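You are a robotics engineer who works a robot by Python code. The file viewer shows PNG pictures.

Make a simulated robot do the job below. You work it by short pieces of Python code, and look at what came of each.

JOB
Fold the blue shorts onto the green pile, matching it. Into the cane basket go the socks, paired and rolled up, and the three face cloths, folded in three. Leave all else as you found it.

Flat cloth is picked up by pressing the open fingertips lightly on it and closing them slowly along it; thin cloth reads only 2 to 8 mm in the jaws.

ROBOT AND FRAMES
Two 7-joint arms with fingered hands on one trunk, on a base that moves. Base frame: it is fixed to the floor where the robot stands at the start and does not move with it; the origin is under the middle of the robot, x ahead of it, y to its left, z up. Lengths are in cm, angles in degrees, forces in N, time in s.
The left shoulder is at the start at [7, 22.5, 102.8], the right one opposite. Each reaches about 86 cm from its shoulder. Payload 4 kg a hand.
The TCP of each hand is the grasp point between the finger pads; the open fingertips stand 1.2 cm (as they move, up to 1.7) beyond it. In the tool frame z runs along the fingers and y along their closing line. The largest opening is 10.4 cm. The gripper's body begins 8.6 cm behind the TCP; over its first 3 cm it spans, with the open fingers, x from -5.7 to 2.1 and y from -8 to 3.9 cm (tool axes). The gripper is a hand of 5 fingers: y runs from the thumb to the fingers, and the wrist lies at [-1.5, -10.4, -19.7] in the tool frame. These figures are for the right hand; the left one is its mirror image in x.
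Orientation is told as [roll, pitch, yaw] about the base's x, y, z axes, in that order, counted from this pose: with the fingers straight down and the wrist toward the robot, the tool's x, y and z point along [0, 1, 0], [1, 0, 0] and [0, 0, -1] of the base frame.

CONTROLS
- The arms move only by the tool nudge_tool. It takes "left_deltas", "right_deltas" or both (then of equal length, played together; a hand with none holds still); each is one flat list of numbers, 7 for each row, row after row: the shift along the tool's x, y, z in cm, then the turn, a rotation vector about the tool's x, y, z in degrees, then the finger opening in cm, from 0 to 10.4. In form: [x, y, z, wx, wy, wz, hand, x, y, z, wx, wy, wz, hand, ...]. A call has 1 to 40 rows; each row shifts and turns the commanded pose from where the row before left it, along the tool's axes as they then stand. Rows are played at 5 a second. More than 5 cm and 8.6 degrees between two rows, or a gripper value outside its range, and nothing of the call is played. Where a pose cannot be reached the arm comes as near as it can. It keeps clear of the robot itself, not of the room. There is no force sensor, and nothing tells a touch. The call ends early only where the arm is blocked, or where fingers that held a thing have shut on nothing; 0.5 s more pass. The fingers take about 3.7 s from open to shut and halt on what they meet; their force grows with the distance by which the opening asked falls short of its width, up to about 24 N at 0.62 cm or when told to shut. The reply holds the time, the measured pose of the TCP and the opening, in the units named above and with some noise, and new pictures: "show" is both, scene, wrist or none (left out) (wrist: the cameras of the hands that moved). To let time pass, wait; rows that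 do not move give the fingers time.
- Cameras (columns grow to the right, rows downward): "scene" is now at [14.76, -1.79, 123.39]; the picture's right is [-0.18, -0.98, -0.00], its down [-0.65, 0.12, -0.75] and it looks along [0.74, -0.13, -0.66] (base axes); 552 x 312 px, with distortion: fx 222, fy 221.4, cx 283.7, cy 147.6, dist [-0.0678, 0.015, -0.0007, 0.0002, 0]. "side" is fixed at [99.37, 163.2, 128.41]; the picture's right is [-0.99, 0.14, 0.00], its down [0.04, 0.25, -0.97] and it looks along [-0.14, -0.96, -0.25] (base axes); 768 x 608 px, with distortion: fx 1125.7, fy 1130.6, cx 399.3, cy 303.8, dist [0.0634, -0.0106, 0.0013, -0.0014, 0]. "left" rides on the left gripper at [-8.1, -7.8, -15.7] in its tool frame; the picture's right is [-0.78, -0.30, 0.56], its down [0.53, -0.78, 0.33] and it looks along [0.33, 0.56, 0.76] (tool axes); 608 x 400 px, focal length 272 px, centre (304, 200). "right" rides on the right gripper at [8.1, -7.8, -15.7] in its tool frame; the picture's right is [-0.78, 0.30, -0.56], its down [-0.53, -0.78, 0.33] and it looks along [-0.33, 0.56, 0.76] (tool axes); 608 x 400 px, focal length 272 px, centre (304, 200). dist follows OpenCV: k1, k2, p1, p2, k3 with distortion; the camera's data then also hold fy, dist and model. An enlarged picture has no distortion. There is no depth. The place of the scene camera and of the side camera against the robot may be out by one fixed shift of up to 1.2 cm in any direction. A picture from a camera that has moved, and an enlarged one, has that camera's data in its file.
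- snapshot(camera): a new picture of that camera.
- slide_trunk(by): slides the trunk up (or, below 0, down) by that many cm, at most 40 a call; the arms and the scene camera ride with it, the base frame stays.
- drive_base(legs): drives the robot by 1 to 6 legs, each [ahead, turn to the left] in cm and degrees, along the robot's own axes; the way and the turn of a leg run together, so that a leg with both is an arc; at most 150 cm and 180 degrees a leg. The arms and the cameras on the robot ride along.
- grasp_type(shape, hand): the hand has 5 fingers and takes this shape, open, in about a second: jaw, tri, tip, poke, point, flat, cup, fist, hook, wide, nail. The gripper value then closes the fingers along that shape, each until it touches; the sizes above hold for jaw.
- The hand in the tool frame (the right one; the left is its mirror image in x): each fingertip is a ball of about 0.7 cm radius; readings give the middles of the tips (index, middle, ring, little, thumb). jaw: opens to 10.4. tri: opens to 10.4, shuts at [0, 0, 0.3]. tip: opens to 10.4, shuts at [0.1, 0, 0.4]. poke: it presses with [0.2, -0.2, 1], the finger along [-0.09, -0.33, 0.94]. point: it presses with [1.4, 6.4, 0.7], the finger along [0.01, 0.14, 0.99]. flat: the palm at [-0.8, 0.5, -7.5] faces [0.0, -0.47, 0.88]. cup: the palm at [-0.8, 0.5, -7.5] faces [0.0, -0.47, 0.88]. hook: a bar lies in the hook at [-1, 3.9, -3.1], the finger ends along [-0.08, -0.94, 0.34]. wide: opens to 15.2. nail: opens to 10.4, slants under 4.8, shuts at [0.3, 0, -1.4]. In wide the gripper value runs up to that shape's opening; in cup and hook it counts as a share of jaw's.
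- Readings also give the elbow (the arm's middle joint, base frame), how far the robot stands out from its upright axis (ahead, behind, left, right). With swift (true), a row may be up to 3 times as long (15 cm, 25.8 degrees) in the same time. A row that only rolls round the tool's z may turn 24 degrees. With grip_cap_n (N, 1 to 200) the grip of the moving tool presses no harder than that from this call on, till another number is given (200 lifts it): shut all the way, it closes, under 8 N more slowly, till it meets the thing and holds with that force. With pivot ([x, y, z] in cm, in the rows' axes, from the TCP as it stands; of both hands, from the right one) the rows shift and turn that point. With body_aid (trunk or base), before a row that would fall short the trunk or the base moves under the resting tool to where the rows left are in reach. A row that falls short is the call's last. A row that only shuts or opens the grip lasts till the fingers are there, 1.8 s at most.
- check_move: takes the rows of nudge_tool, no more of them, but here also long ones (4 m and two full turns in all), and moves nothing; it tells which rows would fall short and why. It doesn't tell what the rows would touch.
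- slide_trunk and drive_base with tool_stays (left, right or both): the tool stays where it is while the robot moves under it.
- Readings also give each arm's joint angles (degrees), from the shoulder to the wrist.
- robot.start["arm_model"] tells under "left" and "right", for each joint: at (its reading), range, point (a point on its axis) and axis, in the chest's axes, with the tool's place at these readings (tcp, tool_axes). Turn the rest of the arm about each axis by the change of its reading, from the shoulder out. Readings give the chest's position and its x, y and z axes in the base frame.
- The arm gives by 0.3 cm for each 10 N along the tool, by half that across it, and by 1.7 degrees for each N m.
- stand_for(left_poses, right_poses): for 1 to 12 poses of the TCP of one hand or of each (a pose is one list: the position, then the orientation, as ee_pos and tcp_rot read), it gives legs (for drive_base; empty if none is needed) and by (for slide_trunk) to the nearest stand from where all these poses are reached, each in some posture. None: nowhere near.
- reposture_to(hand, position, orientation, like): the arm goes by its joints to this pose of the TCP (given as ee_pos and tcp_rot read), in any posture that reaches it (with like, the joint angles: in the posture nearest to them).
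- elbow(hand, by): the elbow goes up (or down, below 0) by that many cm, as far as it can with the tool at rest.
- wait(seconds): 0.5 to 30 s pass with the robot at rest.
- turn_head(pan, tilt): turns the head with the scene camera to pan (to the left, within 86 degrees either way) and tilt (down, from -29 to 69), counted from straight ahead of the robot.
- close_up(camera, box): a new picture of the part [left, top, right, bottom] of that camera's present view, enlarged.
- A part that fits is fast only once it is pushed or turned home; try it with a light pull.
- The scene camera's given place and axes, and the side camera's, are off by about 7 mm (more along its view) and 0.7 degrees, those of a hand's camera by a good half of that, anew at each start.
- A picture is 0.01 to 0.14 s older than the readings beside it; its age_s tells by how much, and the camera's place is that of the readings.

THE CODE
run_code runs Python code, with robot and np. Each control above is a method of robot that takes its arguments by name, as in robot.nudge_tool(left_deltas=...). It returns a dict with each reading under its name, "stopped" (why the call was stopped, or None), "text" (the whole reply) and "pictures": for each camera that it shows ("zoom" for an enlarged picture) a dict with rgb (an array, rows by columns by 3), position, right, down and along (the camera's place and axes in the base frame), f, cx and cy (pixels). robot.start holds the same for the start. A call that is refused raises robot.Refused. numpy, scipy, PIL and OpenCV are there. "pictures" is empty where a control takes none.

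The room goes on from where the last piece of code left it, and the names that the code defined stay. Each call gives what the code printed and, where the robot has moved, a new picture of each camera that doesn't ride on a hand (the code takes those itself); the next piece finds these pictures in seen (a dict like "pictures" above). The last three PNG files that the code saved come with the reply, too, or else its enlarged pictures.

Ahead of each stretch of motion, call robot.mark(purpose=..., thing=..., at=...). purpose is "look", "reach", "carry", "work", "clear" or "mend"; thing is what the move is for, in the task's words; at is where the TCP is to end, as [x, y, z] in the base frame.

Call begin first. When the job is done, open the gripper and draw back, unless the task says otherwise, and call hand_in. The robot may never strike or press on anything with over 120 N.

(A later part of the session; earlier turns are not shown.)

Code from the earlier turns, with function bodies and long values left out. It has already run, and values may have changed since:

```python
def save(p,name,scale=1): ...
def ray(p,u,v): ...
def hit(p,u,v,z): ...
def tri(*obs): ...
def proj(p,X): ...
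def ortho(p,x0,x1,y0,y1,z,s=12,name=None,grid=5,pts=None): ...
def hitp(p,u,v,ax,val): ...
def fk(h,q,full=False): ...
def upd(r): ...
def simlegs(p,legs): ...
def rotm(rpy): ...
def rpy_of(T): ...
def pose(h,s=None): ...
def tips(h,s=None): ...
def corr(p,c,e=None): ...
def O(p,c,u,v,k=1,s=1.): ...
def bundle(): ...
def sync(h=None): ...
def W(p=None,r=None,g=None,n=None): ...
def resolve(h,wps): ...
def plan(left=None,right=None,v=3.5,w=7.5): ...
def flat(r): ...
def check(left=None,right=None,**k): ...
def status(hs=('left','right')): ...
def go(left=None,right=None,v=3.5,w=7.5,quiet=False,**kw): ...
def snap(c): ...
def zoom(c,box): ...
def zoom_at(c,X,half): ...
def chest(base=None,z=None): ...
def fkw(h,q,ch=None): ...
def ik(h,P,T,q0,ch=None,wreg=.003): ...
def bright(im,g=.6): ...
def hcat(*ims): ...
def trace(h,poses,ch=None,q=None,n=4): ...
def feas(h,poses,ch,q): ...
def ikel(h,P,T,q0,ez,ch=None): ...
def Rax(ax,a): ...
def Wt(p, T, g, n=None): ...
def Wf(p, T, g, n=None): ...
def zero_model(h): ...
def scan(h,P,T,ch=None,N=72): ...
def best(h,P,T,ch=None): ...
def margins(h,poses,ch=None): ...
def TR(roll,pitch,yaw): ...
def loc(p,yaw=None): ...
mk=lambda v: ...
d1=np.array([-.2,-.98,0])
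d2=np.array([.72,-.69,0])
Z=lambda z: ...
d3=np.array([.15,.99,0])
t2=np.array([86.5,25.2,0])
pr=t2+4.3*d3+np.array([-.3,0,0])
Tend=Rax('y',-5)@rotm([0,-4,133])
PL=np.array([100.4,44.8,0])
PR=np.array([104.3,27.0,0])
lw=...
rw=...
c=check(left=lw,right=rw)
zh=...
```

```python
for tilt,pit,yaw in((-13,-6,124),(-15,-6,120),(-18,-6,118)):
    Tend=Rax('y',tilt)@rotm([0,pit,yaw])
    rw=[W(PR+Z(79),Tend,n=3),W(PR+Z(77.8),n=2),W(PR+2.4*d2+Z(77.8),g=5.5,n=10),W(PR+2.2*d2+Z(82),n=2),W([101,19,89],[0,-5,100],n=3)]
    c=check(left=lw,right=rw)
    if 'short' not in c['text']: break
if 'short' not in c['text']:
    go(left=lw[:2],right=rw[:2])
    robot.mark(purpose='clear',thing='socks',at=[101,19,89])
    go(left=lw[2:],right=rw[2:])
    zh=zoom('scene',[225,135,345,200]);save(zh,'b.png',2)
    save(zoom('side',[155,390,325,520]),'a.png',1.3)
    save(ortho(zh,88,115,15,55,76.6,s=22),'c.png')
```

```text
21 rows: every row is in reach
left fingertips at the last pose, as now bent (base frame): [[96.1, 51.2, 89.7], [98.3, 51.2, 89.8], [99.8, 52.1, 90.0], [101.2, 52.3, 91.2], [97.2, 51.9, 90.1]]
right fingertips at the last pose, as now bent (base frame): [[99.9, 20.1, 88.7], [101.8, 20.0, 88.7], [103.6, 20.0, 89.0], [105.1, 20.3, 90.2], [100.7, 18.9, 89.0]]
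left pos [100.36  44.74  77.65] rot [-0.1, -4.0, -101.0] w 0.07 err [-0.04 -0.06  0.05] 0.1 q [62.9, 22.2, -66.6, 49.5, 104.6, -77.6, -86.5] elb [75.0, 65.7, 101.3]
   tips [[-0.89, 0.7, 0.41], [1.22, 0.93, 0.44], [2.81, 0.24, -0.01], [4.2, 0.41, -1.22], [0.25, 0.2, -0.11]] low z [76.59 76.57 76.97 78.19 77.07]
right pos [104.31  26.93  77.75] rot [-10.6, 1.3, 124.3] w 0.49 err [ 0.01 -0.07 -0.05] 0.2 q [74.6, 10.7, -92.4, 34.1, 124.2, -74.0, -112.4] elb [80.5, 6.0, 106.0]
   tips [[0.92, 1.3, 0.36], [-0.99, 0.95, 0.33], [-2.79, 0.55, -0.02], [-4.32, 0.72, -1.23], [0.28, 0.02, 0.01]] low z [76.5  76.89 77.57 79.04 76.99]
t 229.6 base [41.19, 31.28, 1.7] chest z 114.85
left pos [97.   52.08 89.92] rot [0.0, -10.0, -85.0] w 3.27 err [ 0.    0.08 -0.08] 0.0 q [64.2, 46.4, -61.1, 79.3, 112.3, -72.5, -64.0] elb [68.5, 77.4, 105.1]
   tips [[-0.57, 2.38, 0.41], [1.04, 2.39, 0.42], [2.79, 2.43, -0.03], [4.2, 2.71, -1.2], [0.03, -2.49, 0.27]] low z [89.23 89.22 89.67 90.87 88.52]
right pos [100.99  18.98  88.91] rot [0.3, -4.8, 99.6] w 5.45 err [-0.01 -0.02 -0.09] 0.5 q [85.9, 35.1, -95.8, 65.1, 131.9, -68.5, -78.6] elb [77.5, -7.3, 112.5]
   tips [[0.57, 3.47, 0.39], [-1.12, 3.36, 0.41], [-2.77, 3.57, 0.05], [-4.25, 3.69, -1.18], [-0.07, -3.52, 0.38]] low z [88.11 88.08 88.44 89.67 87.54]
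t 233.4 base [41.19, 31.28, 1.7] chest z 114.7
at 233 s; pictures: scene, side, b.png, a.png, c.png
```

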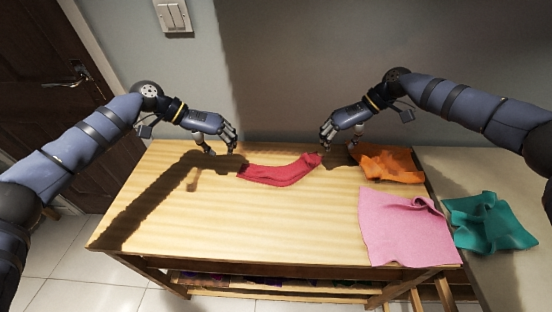

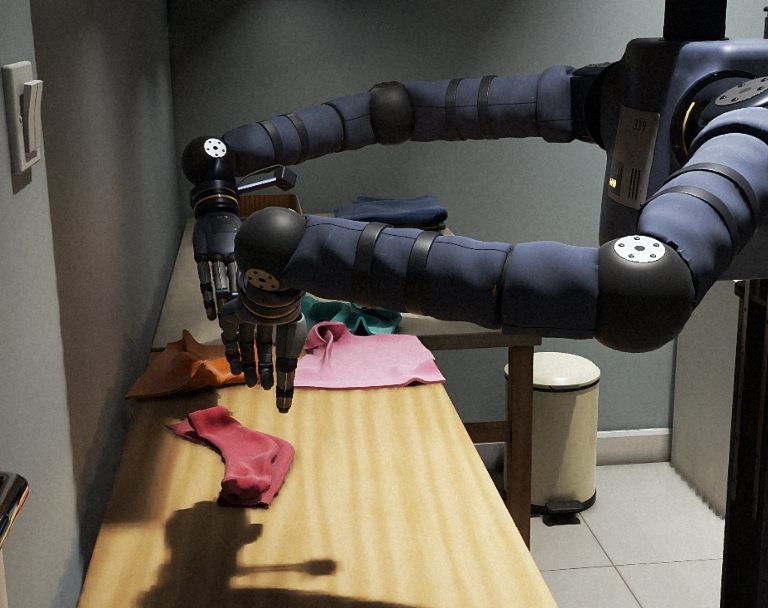

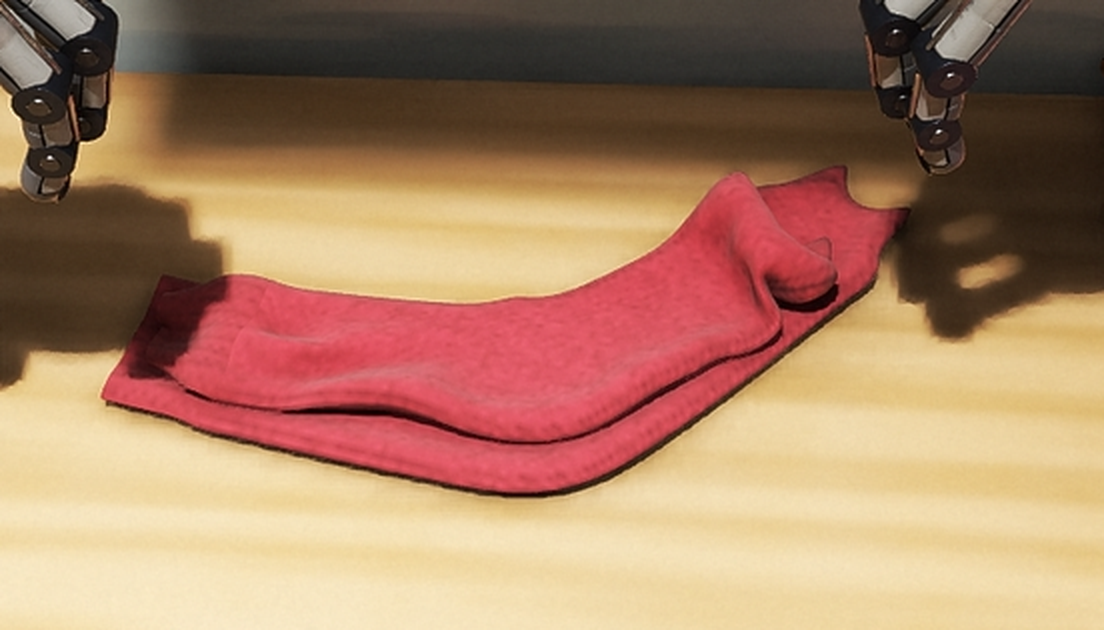

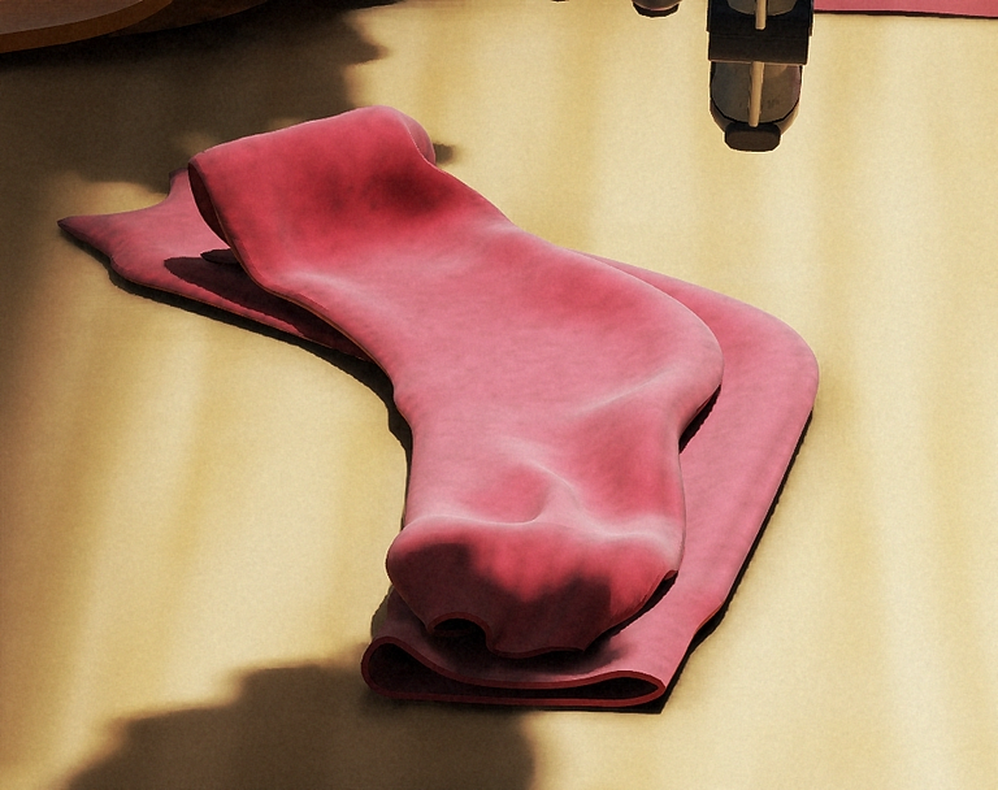

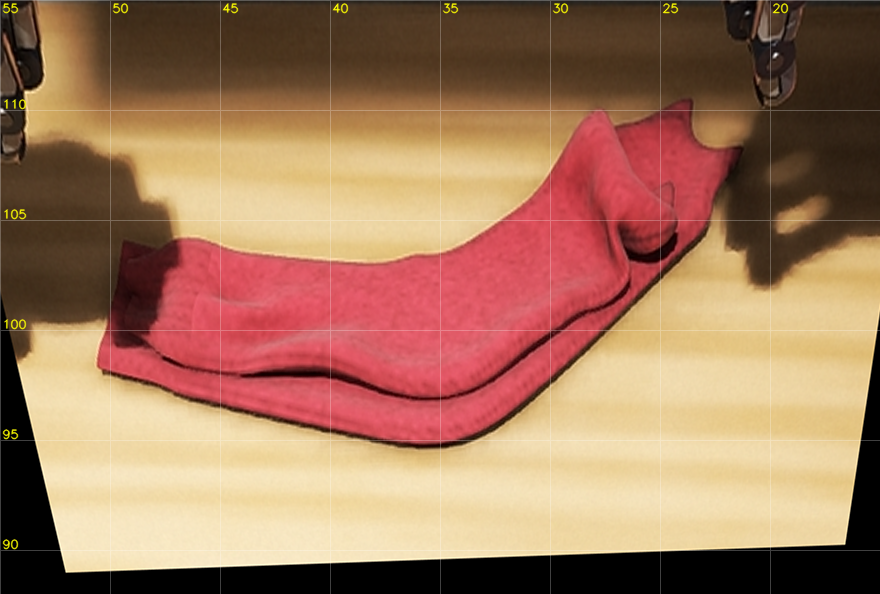

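```python
N0=np.array([109.2,22.3,0]);ex=np.array([.69,.72,0])
def S(s,z,lat=.5): return N0-s*d2+lat*ex+Z(z)
lw=[W([88,58,94],[0,-10,-60]),W([82,62,95],[0,-10,-45])]
rw=[W([102,23,89],[0,0,40],6),W(S(4.5,82),[0,3,-44],6.3)]
c=check(left=lw,right=rw)
c=check(left=lw+[W()]*6,right=rw+[W(S(4.5,77.2)),W(S(8,77.2)),W(S(10,79),[0,-40,-44]),W(S(9,78),[0,30,-44]),W(S(15,79),[0,-40,-44]),W([99,36,78],[0,30,-70])],v=10,w=20)
```

```text
21 rows: every row is in reach
left fingertips at the last pose, as now bent (base frame): [[83.3, 59.9, 95.0], [84.5, 61.1, 95.0], [85.6, 62.4, 95.4], [86.7, 63.3, 96.6], [80.3, 63.8, 94.3]]
right fingertips at the last pose, as now bent (base frame): [[109.2, 23.8, 81.3], [108.0, 22.6, 81.3], [106.9, 21.3, 81.7], [106.0, 20.0, 82.9], [103.7, 28.1, 81.8]]
26 rows: every row is in reach
left fingertips at the last pose, as now bent (base frame): [[83.3, 59.9, 95.0], [84.5, 61.1, 95.0], [85.6, 62.4, 95.4], [86.7, 63.3, 96.6], [80.3, 63.8, 94.3]]
right fingertips at the last pose, as now bent (base frame): [[100.5, 33.5, 75.8], [98.9, 33.0, 75.9], [97.4, 32.1, 76.2], [96.2, 30.9, 77.1], [97.8, 38.9, 79.4]]
at 233 s; pictures: scene, side
```

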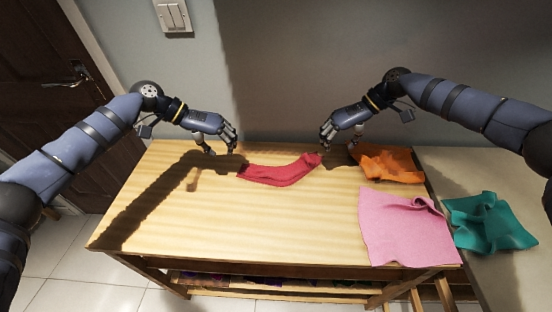

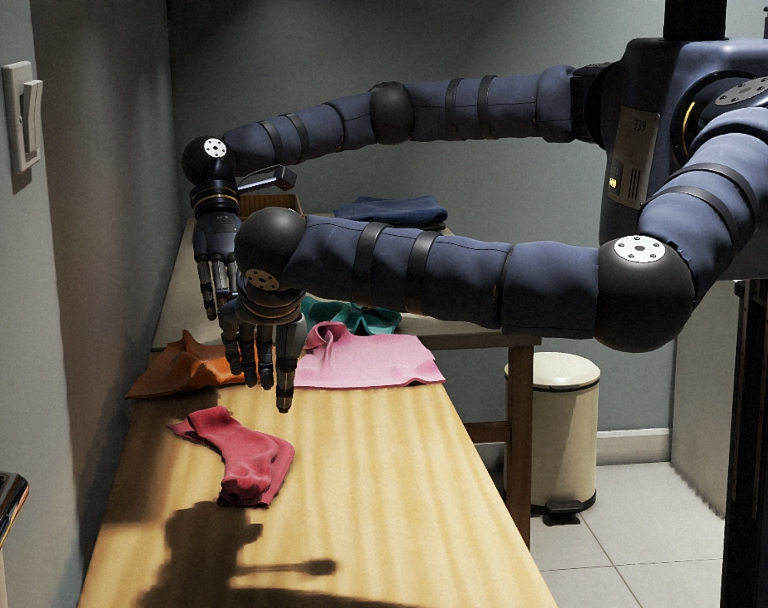

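```python
robot.mark(purpose='reach',thing='socks',at=S(4.5,77.2).round(1).tolist())
go(left=lw,right=rw,quiet=True)
save(bright(ortho(snap('right'),95,115,15,37,76,s=28,pts=tips('right'))),'a.png')
go(right=[W(S(4.6,78),n=3),W(S(4.6,77.2),n=2)])
save(bright(snap('right')['rgb']),'b.png',1.5)
```

```text
right pos [106.27  25.8   77.41] rot [0.2, 2.6, -44.3] w 6.11 err [ 0.04 -0.03  0.21] 0.5 q [85.2, 5.3, -117.0, 61.7, 64.3, -74.6, 114.6] elb [81.7, 8.9, 111.0]
   tips [[0.66, 3.78, 0.4], [-1.16, 3.83, 0.27], [-2.75, 3.91, -0.06], [-4.18, 4.16, -1.22], [0.02, -3.92, 0.28]] low z [76.14 76.26 76.58 77.73 76.61]
t 239.5 base [41.19, 31.28, 1.7] chest z 114.66
at 239 s; pictures: scene, side, a.png, b.png
```

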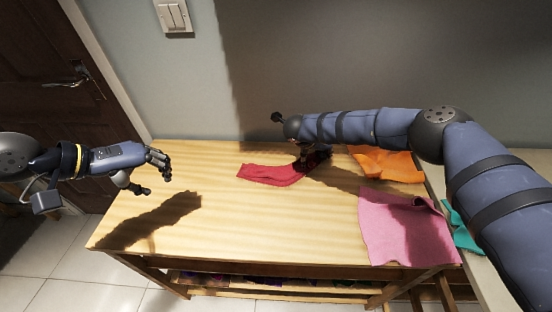

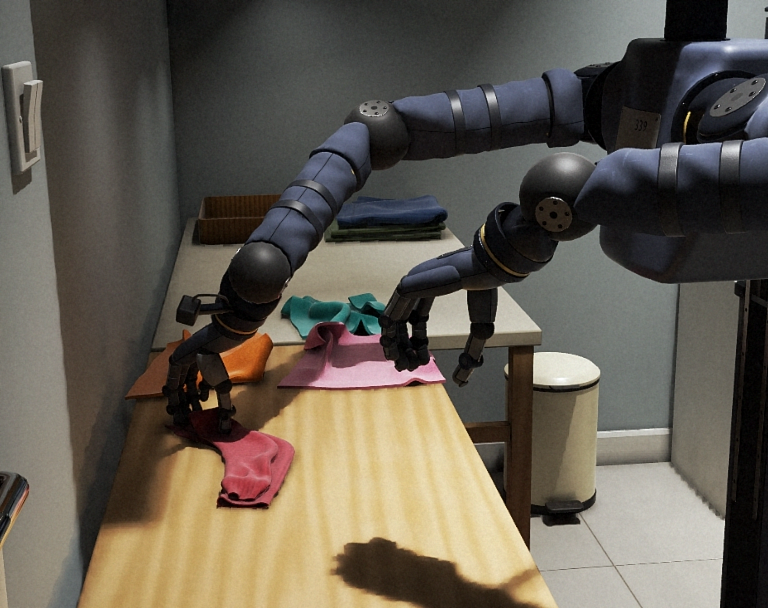

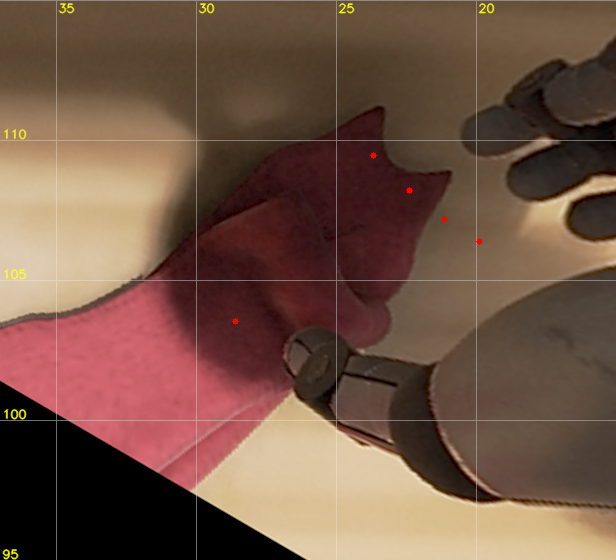

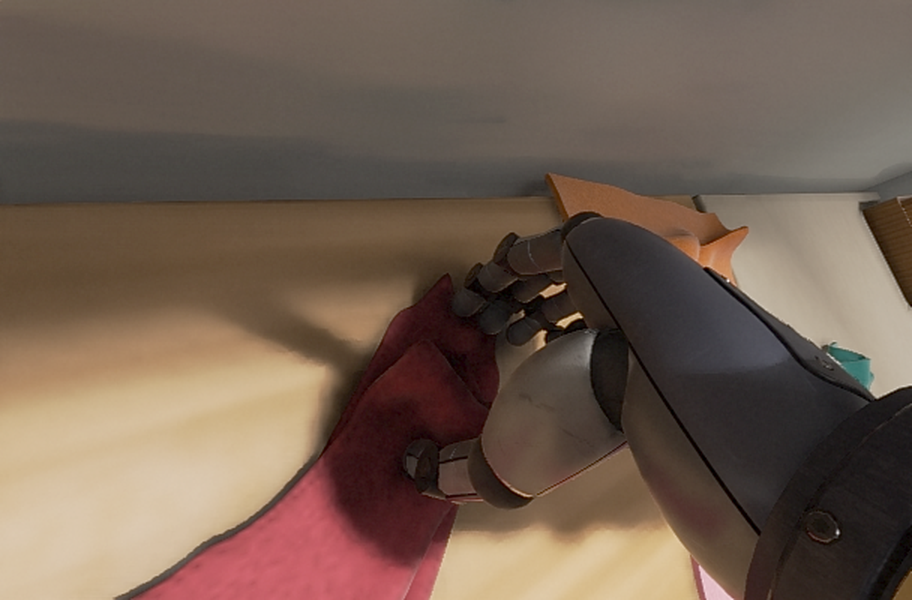

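```python
robot.mark(purpose='work',thing='socks',at=S(11,78.5).round(1).tolist())
go(right=[W(S(7.7,77.2),g=0,n=15),W(n=2)])
save(bright(snap('right')['rgb']),'b.png',1.5)
save(bright(zoom('side',[155,365,315,490])['rgb']),'a.png',1.2)
save(bright(zoom('scene',[255,130,347,190])['rgb']),'c.png',2)
```

```text
right pos [103.97  28.1   77.38] rot [-0.1, 3.0, -44.3] w 0.0 err [-0.03  0.13  0.18] 0.3 q [85.8, 3.7, -117.4, 65.2, 64.9, -76.8, 118.6] elb [81.7, 9.8, 111.3]
   tips [[0.51, 0.32, 0.41], [-1.08, 0.32, 0.4], [-2.8, 0.01, 0.09], [-4.3, 0.26, -1.2], [-0.09, -1.44, 0.33]] low z [76.25 76.27 76.59 77.87 76.43]
t 243.3 base [41.19, 31.28, 1.7] chest z 114.67
at 244 s; pictures: scene, side, b.png, a.png, c.png
```

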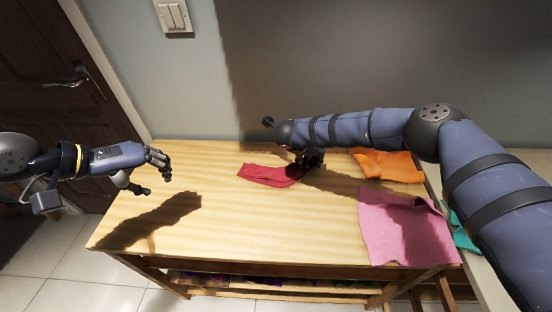

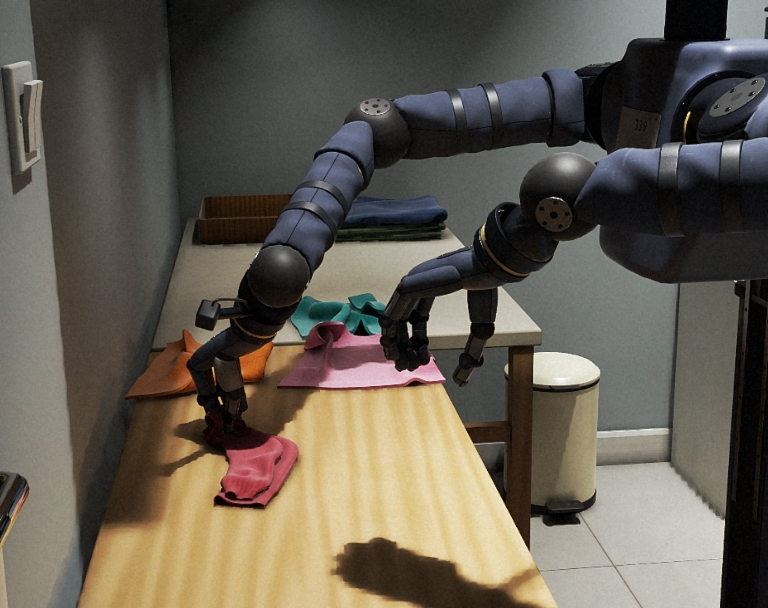

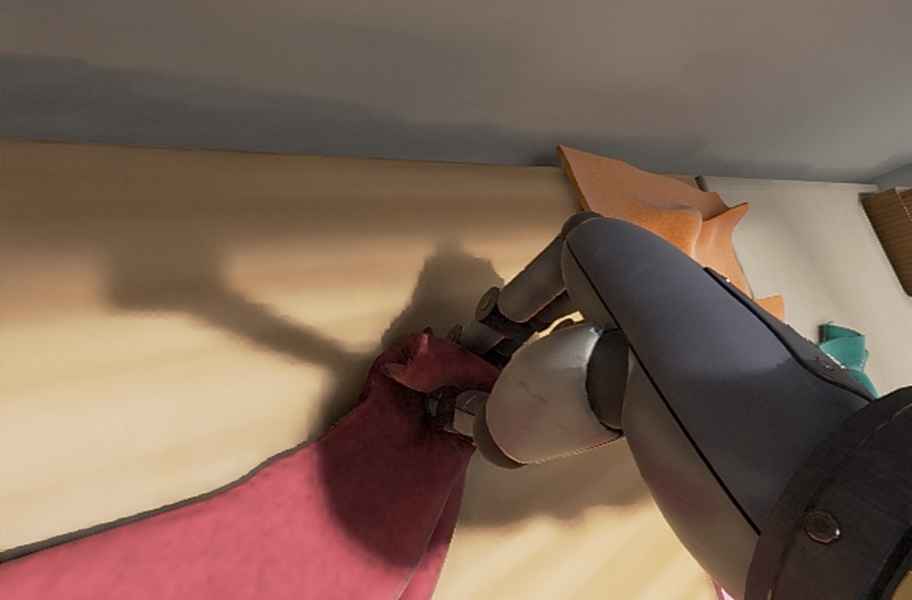

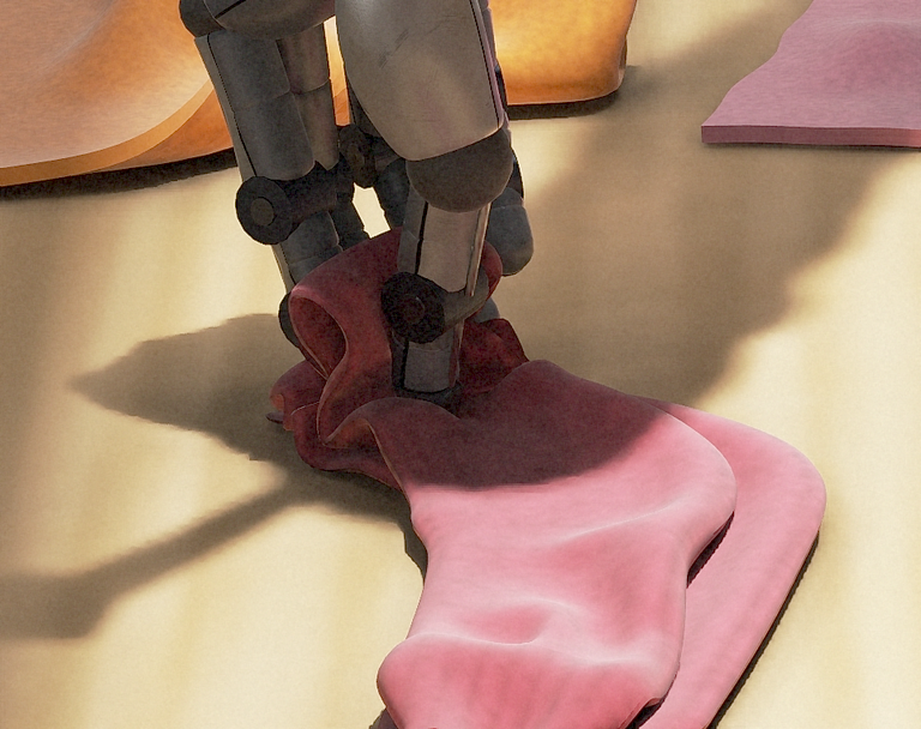

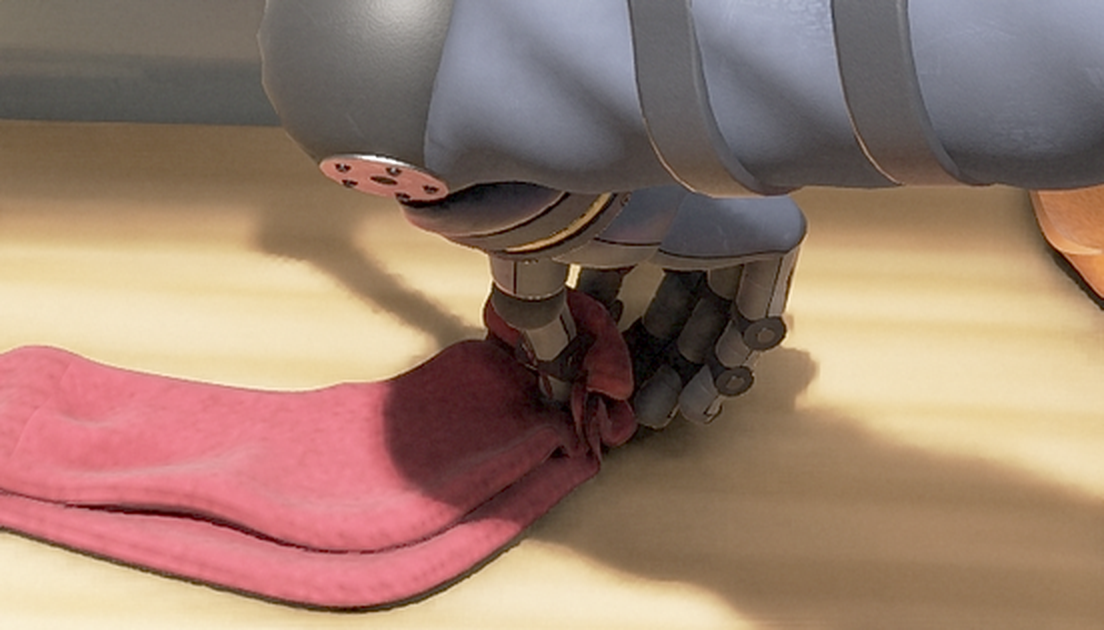

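```python
go(right=[W(S(8,79.3),[0,-15,-44],n=3),W(S(9.3,80),[0,-38,-44],n=3),W(S(10.3,79.2),[0,-45,-44],n=2)])
save(bright(snap('right')['rgb']),'b.png',1.5)
save(bright(zoom('side',[155,365,315,490])['rgb']),'a.png',1.2)
save(bright(zoom('scene',[255,130,347,190])['rgb']),'c.png',2)
```

```text
right pos [102.11  29.85  79.14] rot [-0.1, -45.2, -44.3] w 0.0 err [-0.02  0.08 -0.06] 0.4 q [69.6, -12.5, -121.5, 56.0, 21.9, -111.1, 129.7] elb [78.0, 18.8, 102.6]
   tips [[0.56, 0.27, 0.39], [-1.21, 0.13, 0.48], [-2.8, 0.01, 0.09], [-4.3, 0.26, -1.2], [-0.07, -1.08, 0.36]] low z [78.36 78.2  78.39 79.48 77.42]
t 246.3 base [41.19, 31.28, 1.7] chest z 114.62
at 246 s; pictures: scene, side, b.png, a.png, c.png
```

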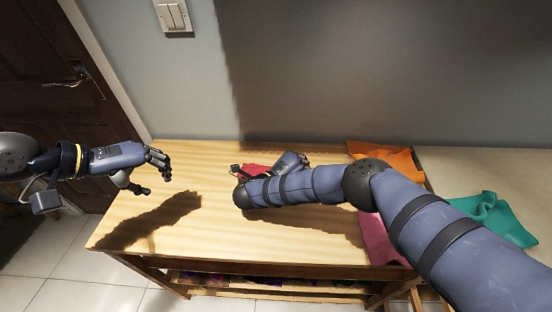

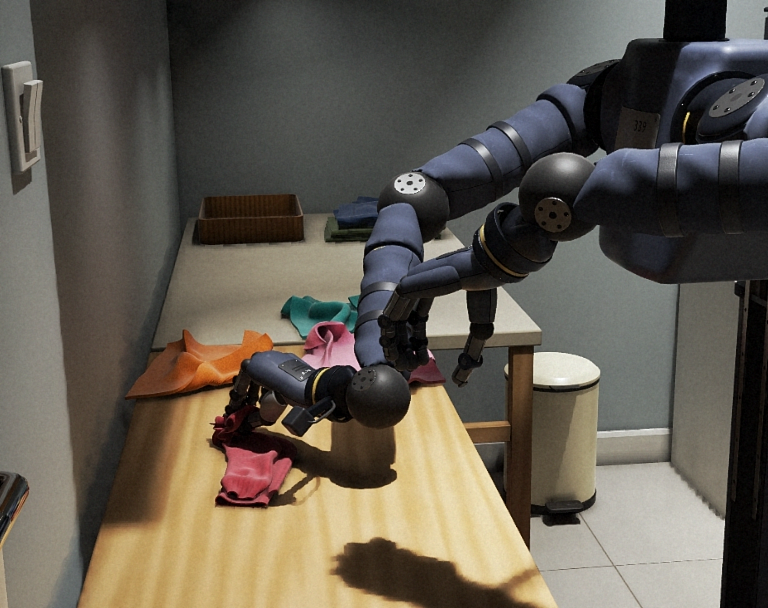

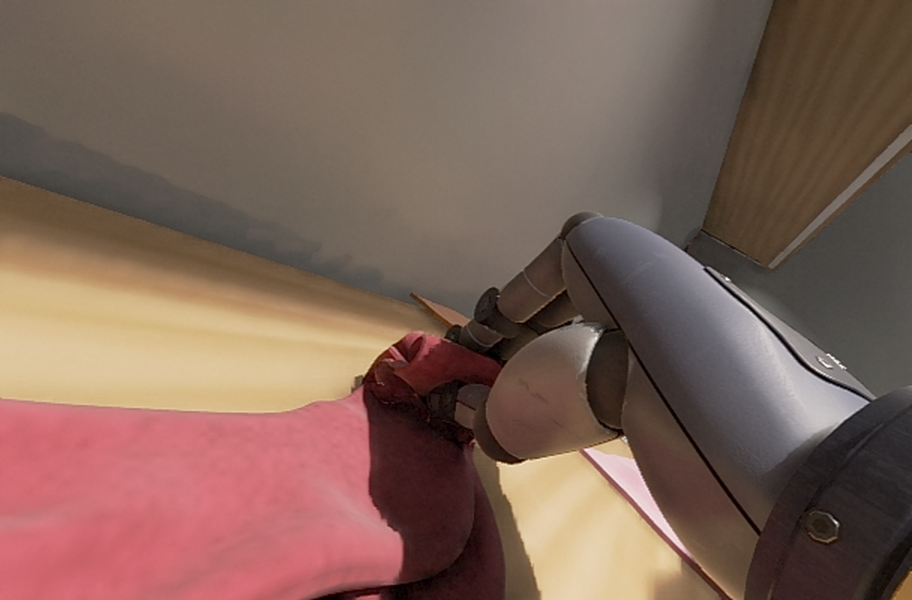

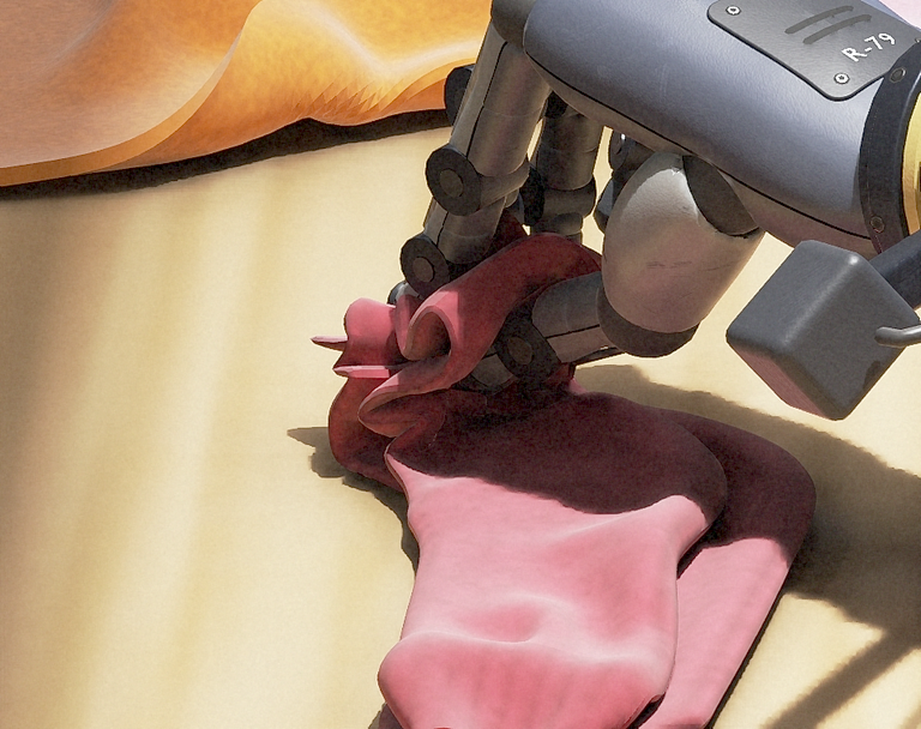

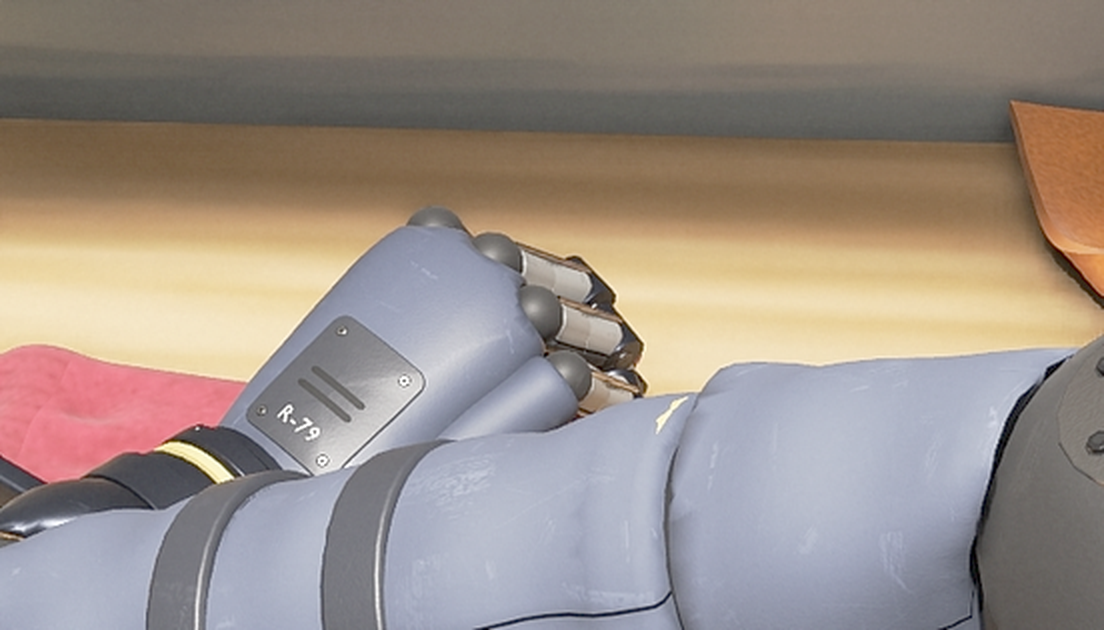

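```python
def F(s,z,pit,g,n=None,lat=.5): return Wf(S(s,z,lat),[0,pit,-44],g,n)
go(right=[F(10.2,79.2,-25,2,n=4),F(10.6,78.7,-8,4.5,n=5)])
save(bright(snap('right')['rgb']),'b.png',1.5)
save(bright(zoom('side',[175,385,315,490])['rgb']),'a.png',1.2)
save(bright(zoom('scene',[255,130,347,190])['rgb']),'c.png',2)
```

```text
right pos [99.77 32.13 78.63] rot [-0.1, -8.2, -44.3] w 4.52 err [ 0.01  0.07 -0.05] 0.4 q [65.1, 1.3, -87.7, 71.8, 25.3, -104.7, 114.3] elb [78.8, 11.3, 100.8]
   tips [[0.55, 2.93, 0.34], [-1.05, 2.93, 0.47], [-2.73, 3.05, 0.03], [-4.26, 3.26, -1.19], [0.09, -3.15, 0.27]] low z [78.01 77.88 78.34 79.58 77.21]
t 248.8 base [41.19, 31.28, 1.7] chest z 114.58
at 249 s; pictures: scene, side, b.png, a.png, c.png
```

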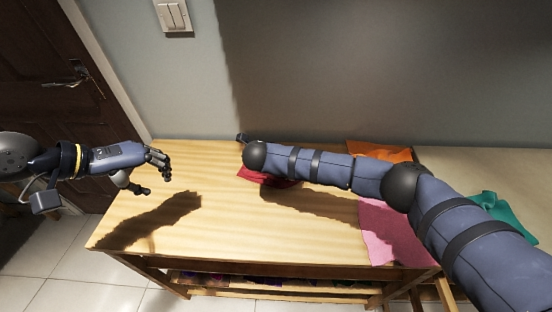

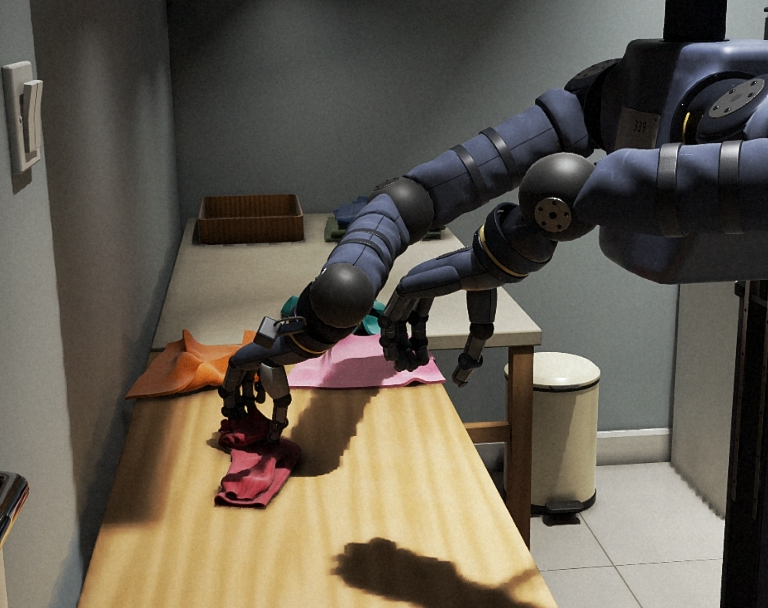

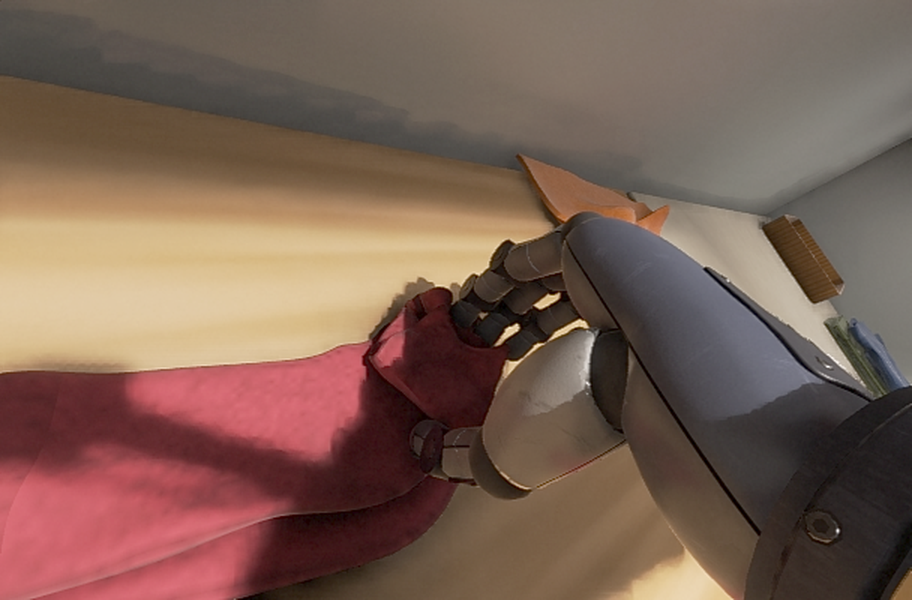

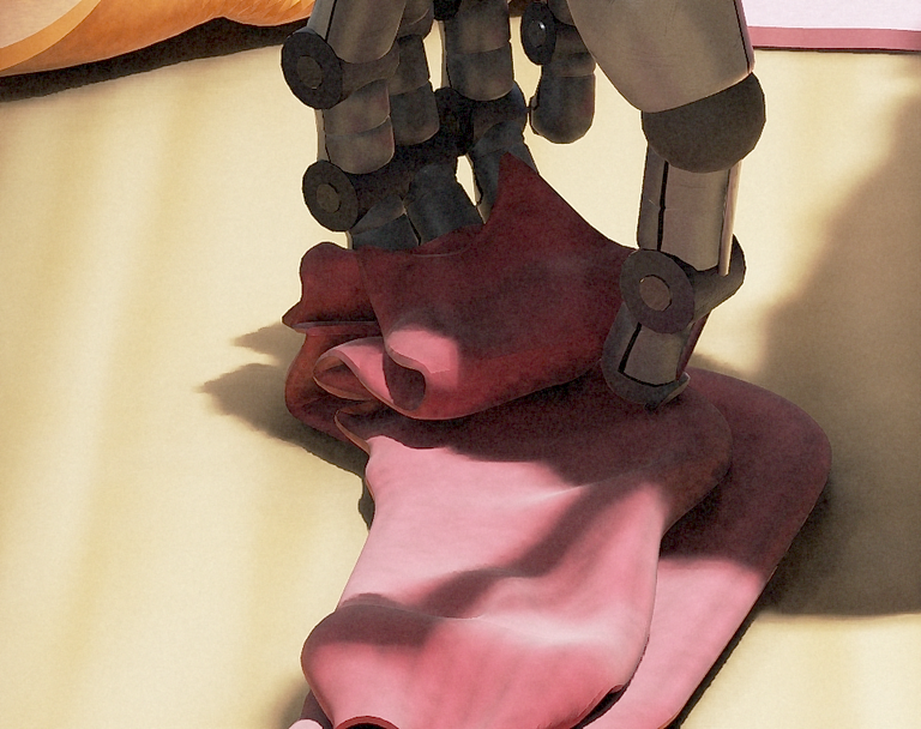

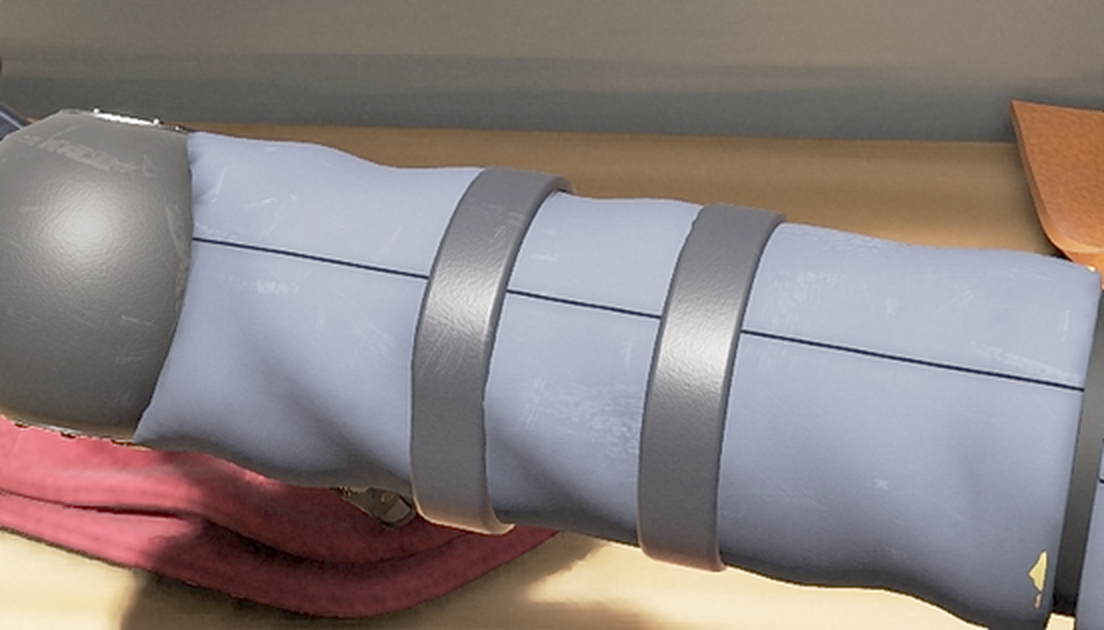

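```python
a=zoom('side',[175,385,315,490]); save(a['rgb'],'a.png',1)
b=snap('right'); save(b['rgb'],'b.png',1.5)
c=snap('left'); save(c['rgb'],'c.png',1.5)
status(['right','left'])
```

```text
right pos [99.77 32.13 78.63] rot [-0.1, -8.2, -44.3] w 4.52 err [ 0.01  0.07 -0.05] 0.4 q [65.1, 1.3, -87.7, 71.8, 25.3, -104.7, 114.3] elb [78.8, 11.3, 100.8]
   tips [[0.55, 2.93, 0.34], [-1.05, 2.93, 0.47], [-2.73, 3.05, 0.03], [-4.26, 3.26, -1.19], [0.09, -3.15, 0.27]] low z [78.01 77.88 78.34 79.58 77.21]
left pos [81.98 62.09 94.94] rot [0.0, -10.0, -45.2] w 3.27 err [-0.02  0.09 -0.06] 0.2 q [52.6, 94.7, -58.4, 126.8, 105.5, -38.8, -22.9] elb [45.9, 87.0, 116.0]
   tips [[-0.57, 2.38, 0.41], [1.04, 2.39, 0.42], [2.79, 2.43, -0.03], [4.2, 2.71, -1.2], [0.03, -2.49, 0.27]] low z [94.25 94.24 94.69 95.89 93.54]
t 248.8 base [41.19, 31.28, 1.7] chest z 114.58
at 249 s; pictures: a.png, b.png, c.png
```

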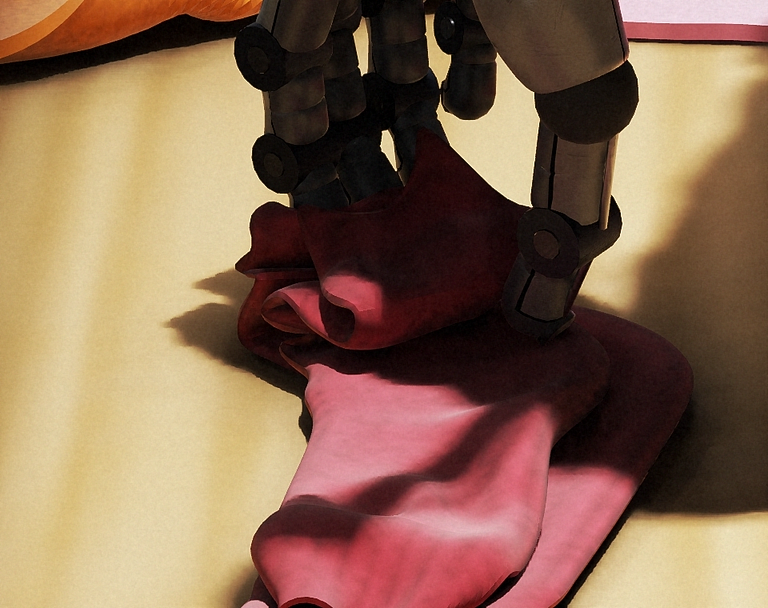

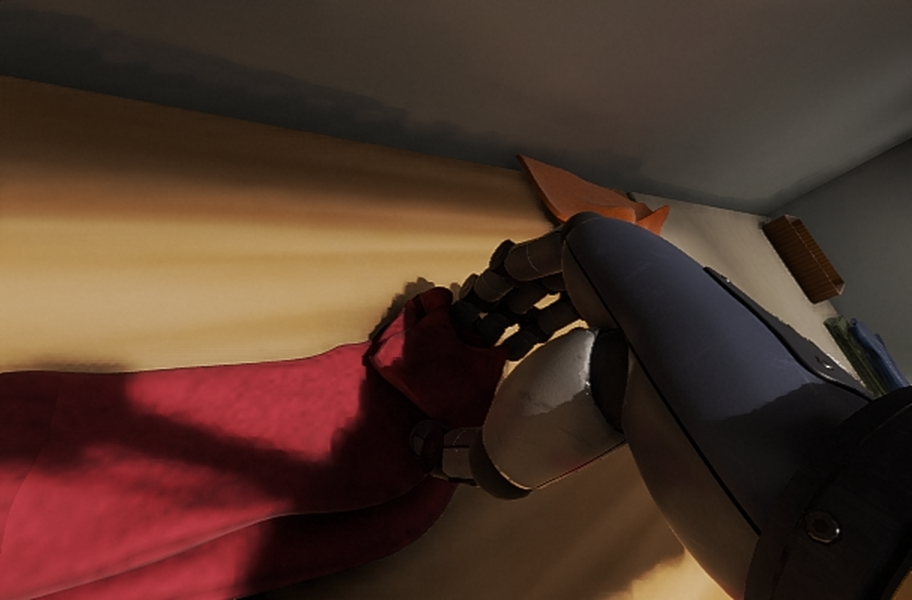

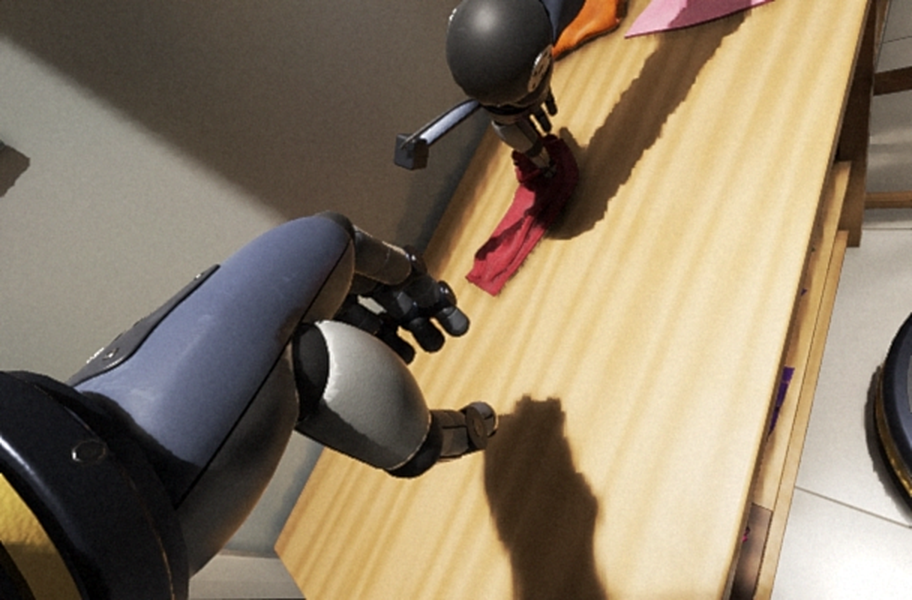

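```python
a=zoom('side',[160,380,330,530]); save(bright(a['rgb']),'a.png',1.2)
b=zoom('right',[180,150,400,360]); save(bright(b['rgb']),'b.png',1.2)
c=zoom('left',[290,60,420,210]); save(bright(c['rgb']),'c.png',1.2)
```

```text
at 249 s; pictures: a.png, b.png, c.png
```

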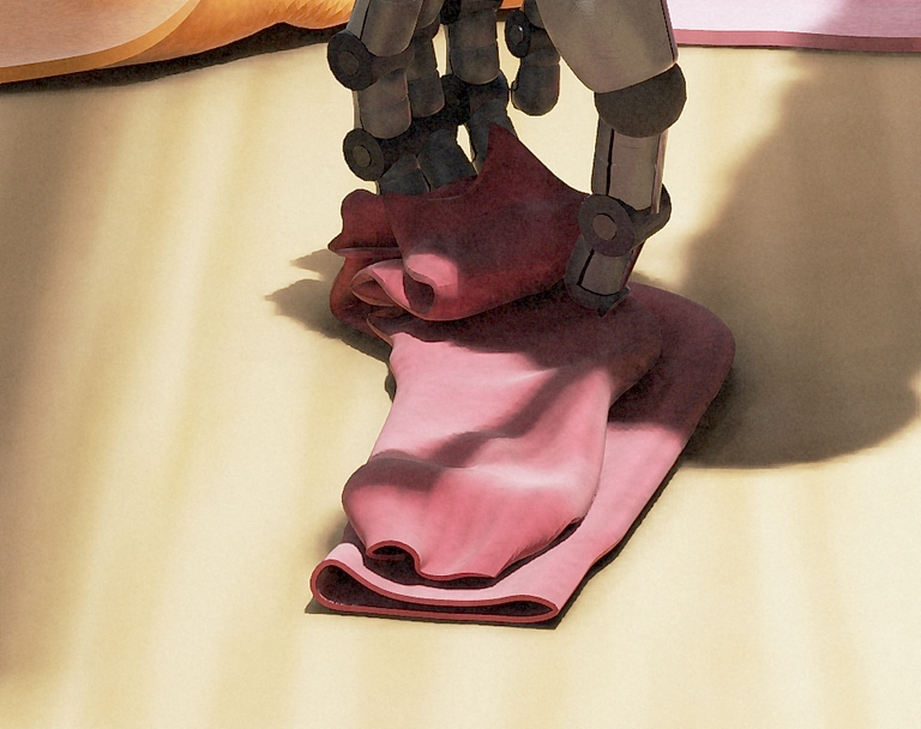

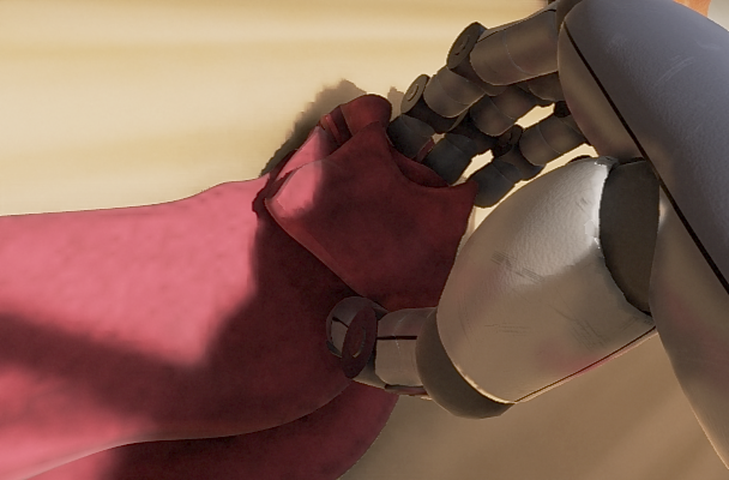

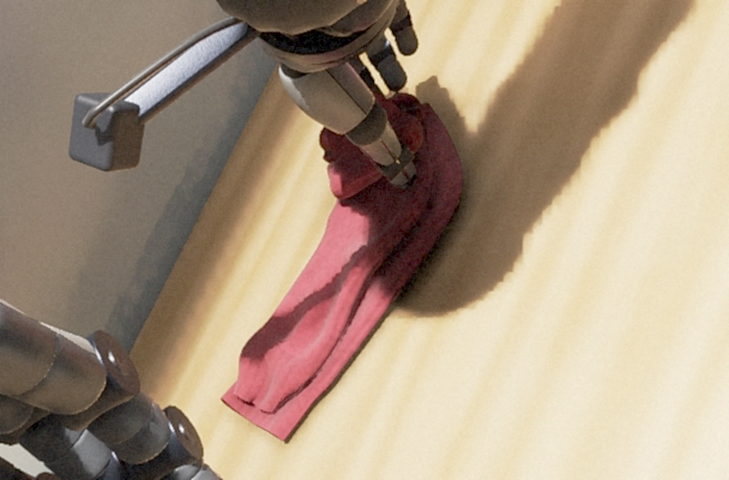

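```python
def sl(X):
    X=np.array(X);d=X-N0;return 's %.1f lat %.1f z %.1f'%(-d[:2]@d2[:2],d[:2]@ex[:2],X[2])
k=1.2
for nm,oa,ob in [('front-left',(425,290),(272,200)),('tab corner',(497,125),(477,182)),('back-left top',(362,192),(375,97)),('loop2',(353,285),(300,160))]:
    X,e=tri((a,oa[0]/k,oa[1]/k),(b,ob[0]/k,ob[1]/k));print(nm,X,e,sl(X))
im1=ortho(c,88,112,22,54,76.5,s=22,grid=2);im2=ortho(b,88,112,22,54,76.5,s=22,grid=2)
save(np.vstack([bright(im1),bright(im2)]),'a.png',1)
for h in ['right','left']:
  for yaw in [-44,-60,-75,-90,-101]:
    print(h,yaw,[best(h,np.array([100,33,78.]),rotm([0,p,yaw]))[0] for p in [35,25,10,-10,-30,-45,-55]])
print([ (j['range']) for j in robot.start['arm_model']['right']['joints']] if 'joints' in robot.start['arm_model']['right'] else robot.start['arm_model']['right'])
```

```text
front-left [101.75  35.12  77.64] [0.13, 0.13] s 14.2 lat 4.1 z 77.6
tab corner [100.03  29.34  79.83] [0.06, 0.06] s 11.5 lat -1.3 z 79.8
back-left top [103.54  31.34  79.04] [0.18, 0.18] s 10.3 lat 2.6 z 79.0
loop2 [103.26  33.13  76.98] [0.45, 0.45] s 11.7 lat 3.7 z 77.0
right -44 [32, 31, 28, 21, 13, 10, 5]
right -60 [33, 30, 24, 14, 4, -99, -99]
right -75 [34, 29, 20, 6, -99, -99, -99]
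right -90 [32, 28, 17, -99, -99, -99, -99]
right -101 [24, 21, 14, -99, -99, -99, -99]
left -44 [19, 29, 40, 51, 57, 31, 8]
left -60 [19, 28, 40, 50, 52, 42, 20]
left -75 [18, 27, 38, 47, 47, 40, 35]
left -90 [19, 26, 35, 42, 40, 27, 6]
left -101 [20, 25, 32, 36, 20, -99, -99]
{'at': [19.23, 120.13, -18.81, 119.76, 101.69, -44.04, 24.56], 'range': [[-66.0, 170.0], [-23.0, 147.0], [-147.0, 147.0], [2.0, 144.0], [-164.0, 164.0], [-115.0, 115.0], [-172.0, 172.0]], 'point': [[6.98, -15.49, 0.01], [6.98, -22.49, 0.01], [5.35, -31.05, 4.7], [3.5, -51.35, 15.75], [13.49, -50.15, 14.71], [33.26, -44.06, 10.64], [36.57, -44.06, 6.24]], 'axis': [[0.0, -1.0, 0.0001], [-0.9442, 0.0, -0.3295], [-0.1654, -0.8648, 0.4741], [0.0346, 0.4753, 0.8792], [0.9377, 0.2888, -0.1931], [0.3314, -0.9101, 0.2485], [0.6018, 0.0011, -0.7986]], 'slides': [False, False, False, False, False, False, False], 'tcp': [43.7, -42.53, -9.08], 'tool_axes': [[0.0006, 1.0, 0.0018], [1.0, -0.0006, 0.0], [0.0, 0.0018, -1.0]]}
at 249 s; pictures: a.png
```

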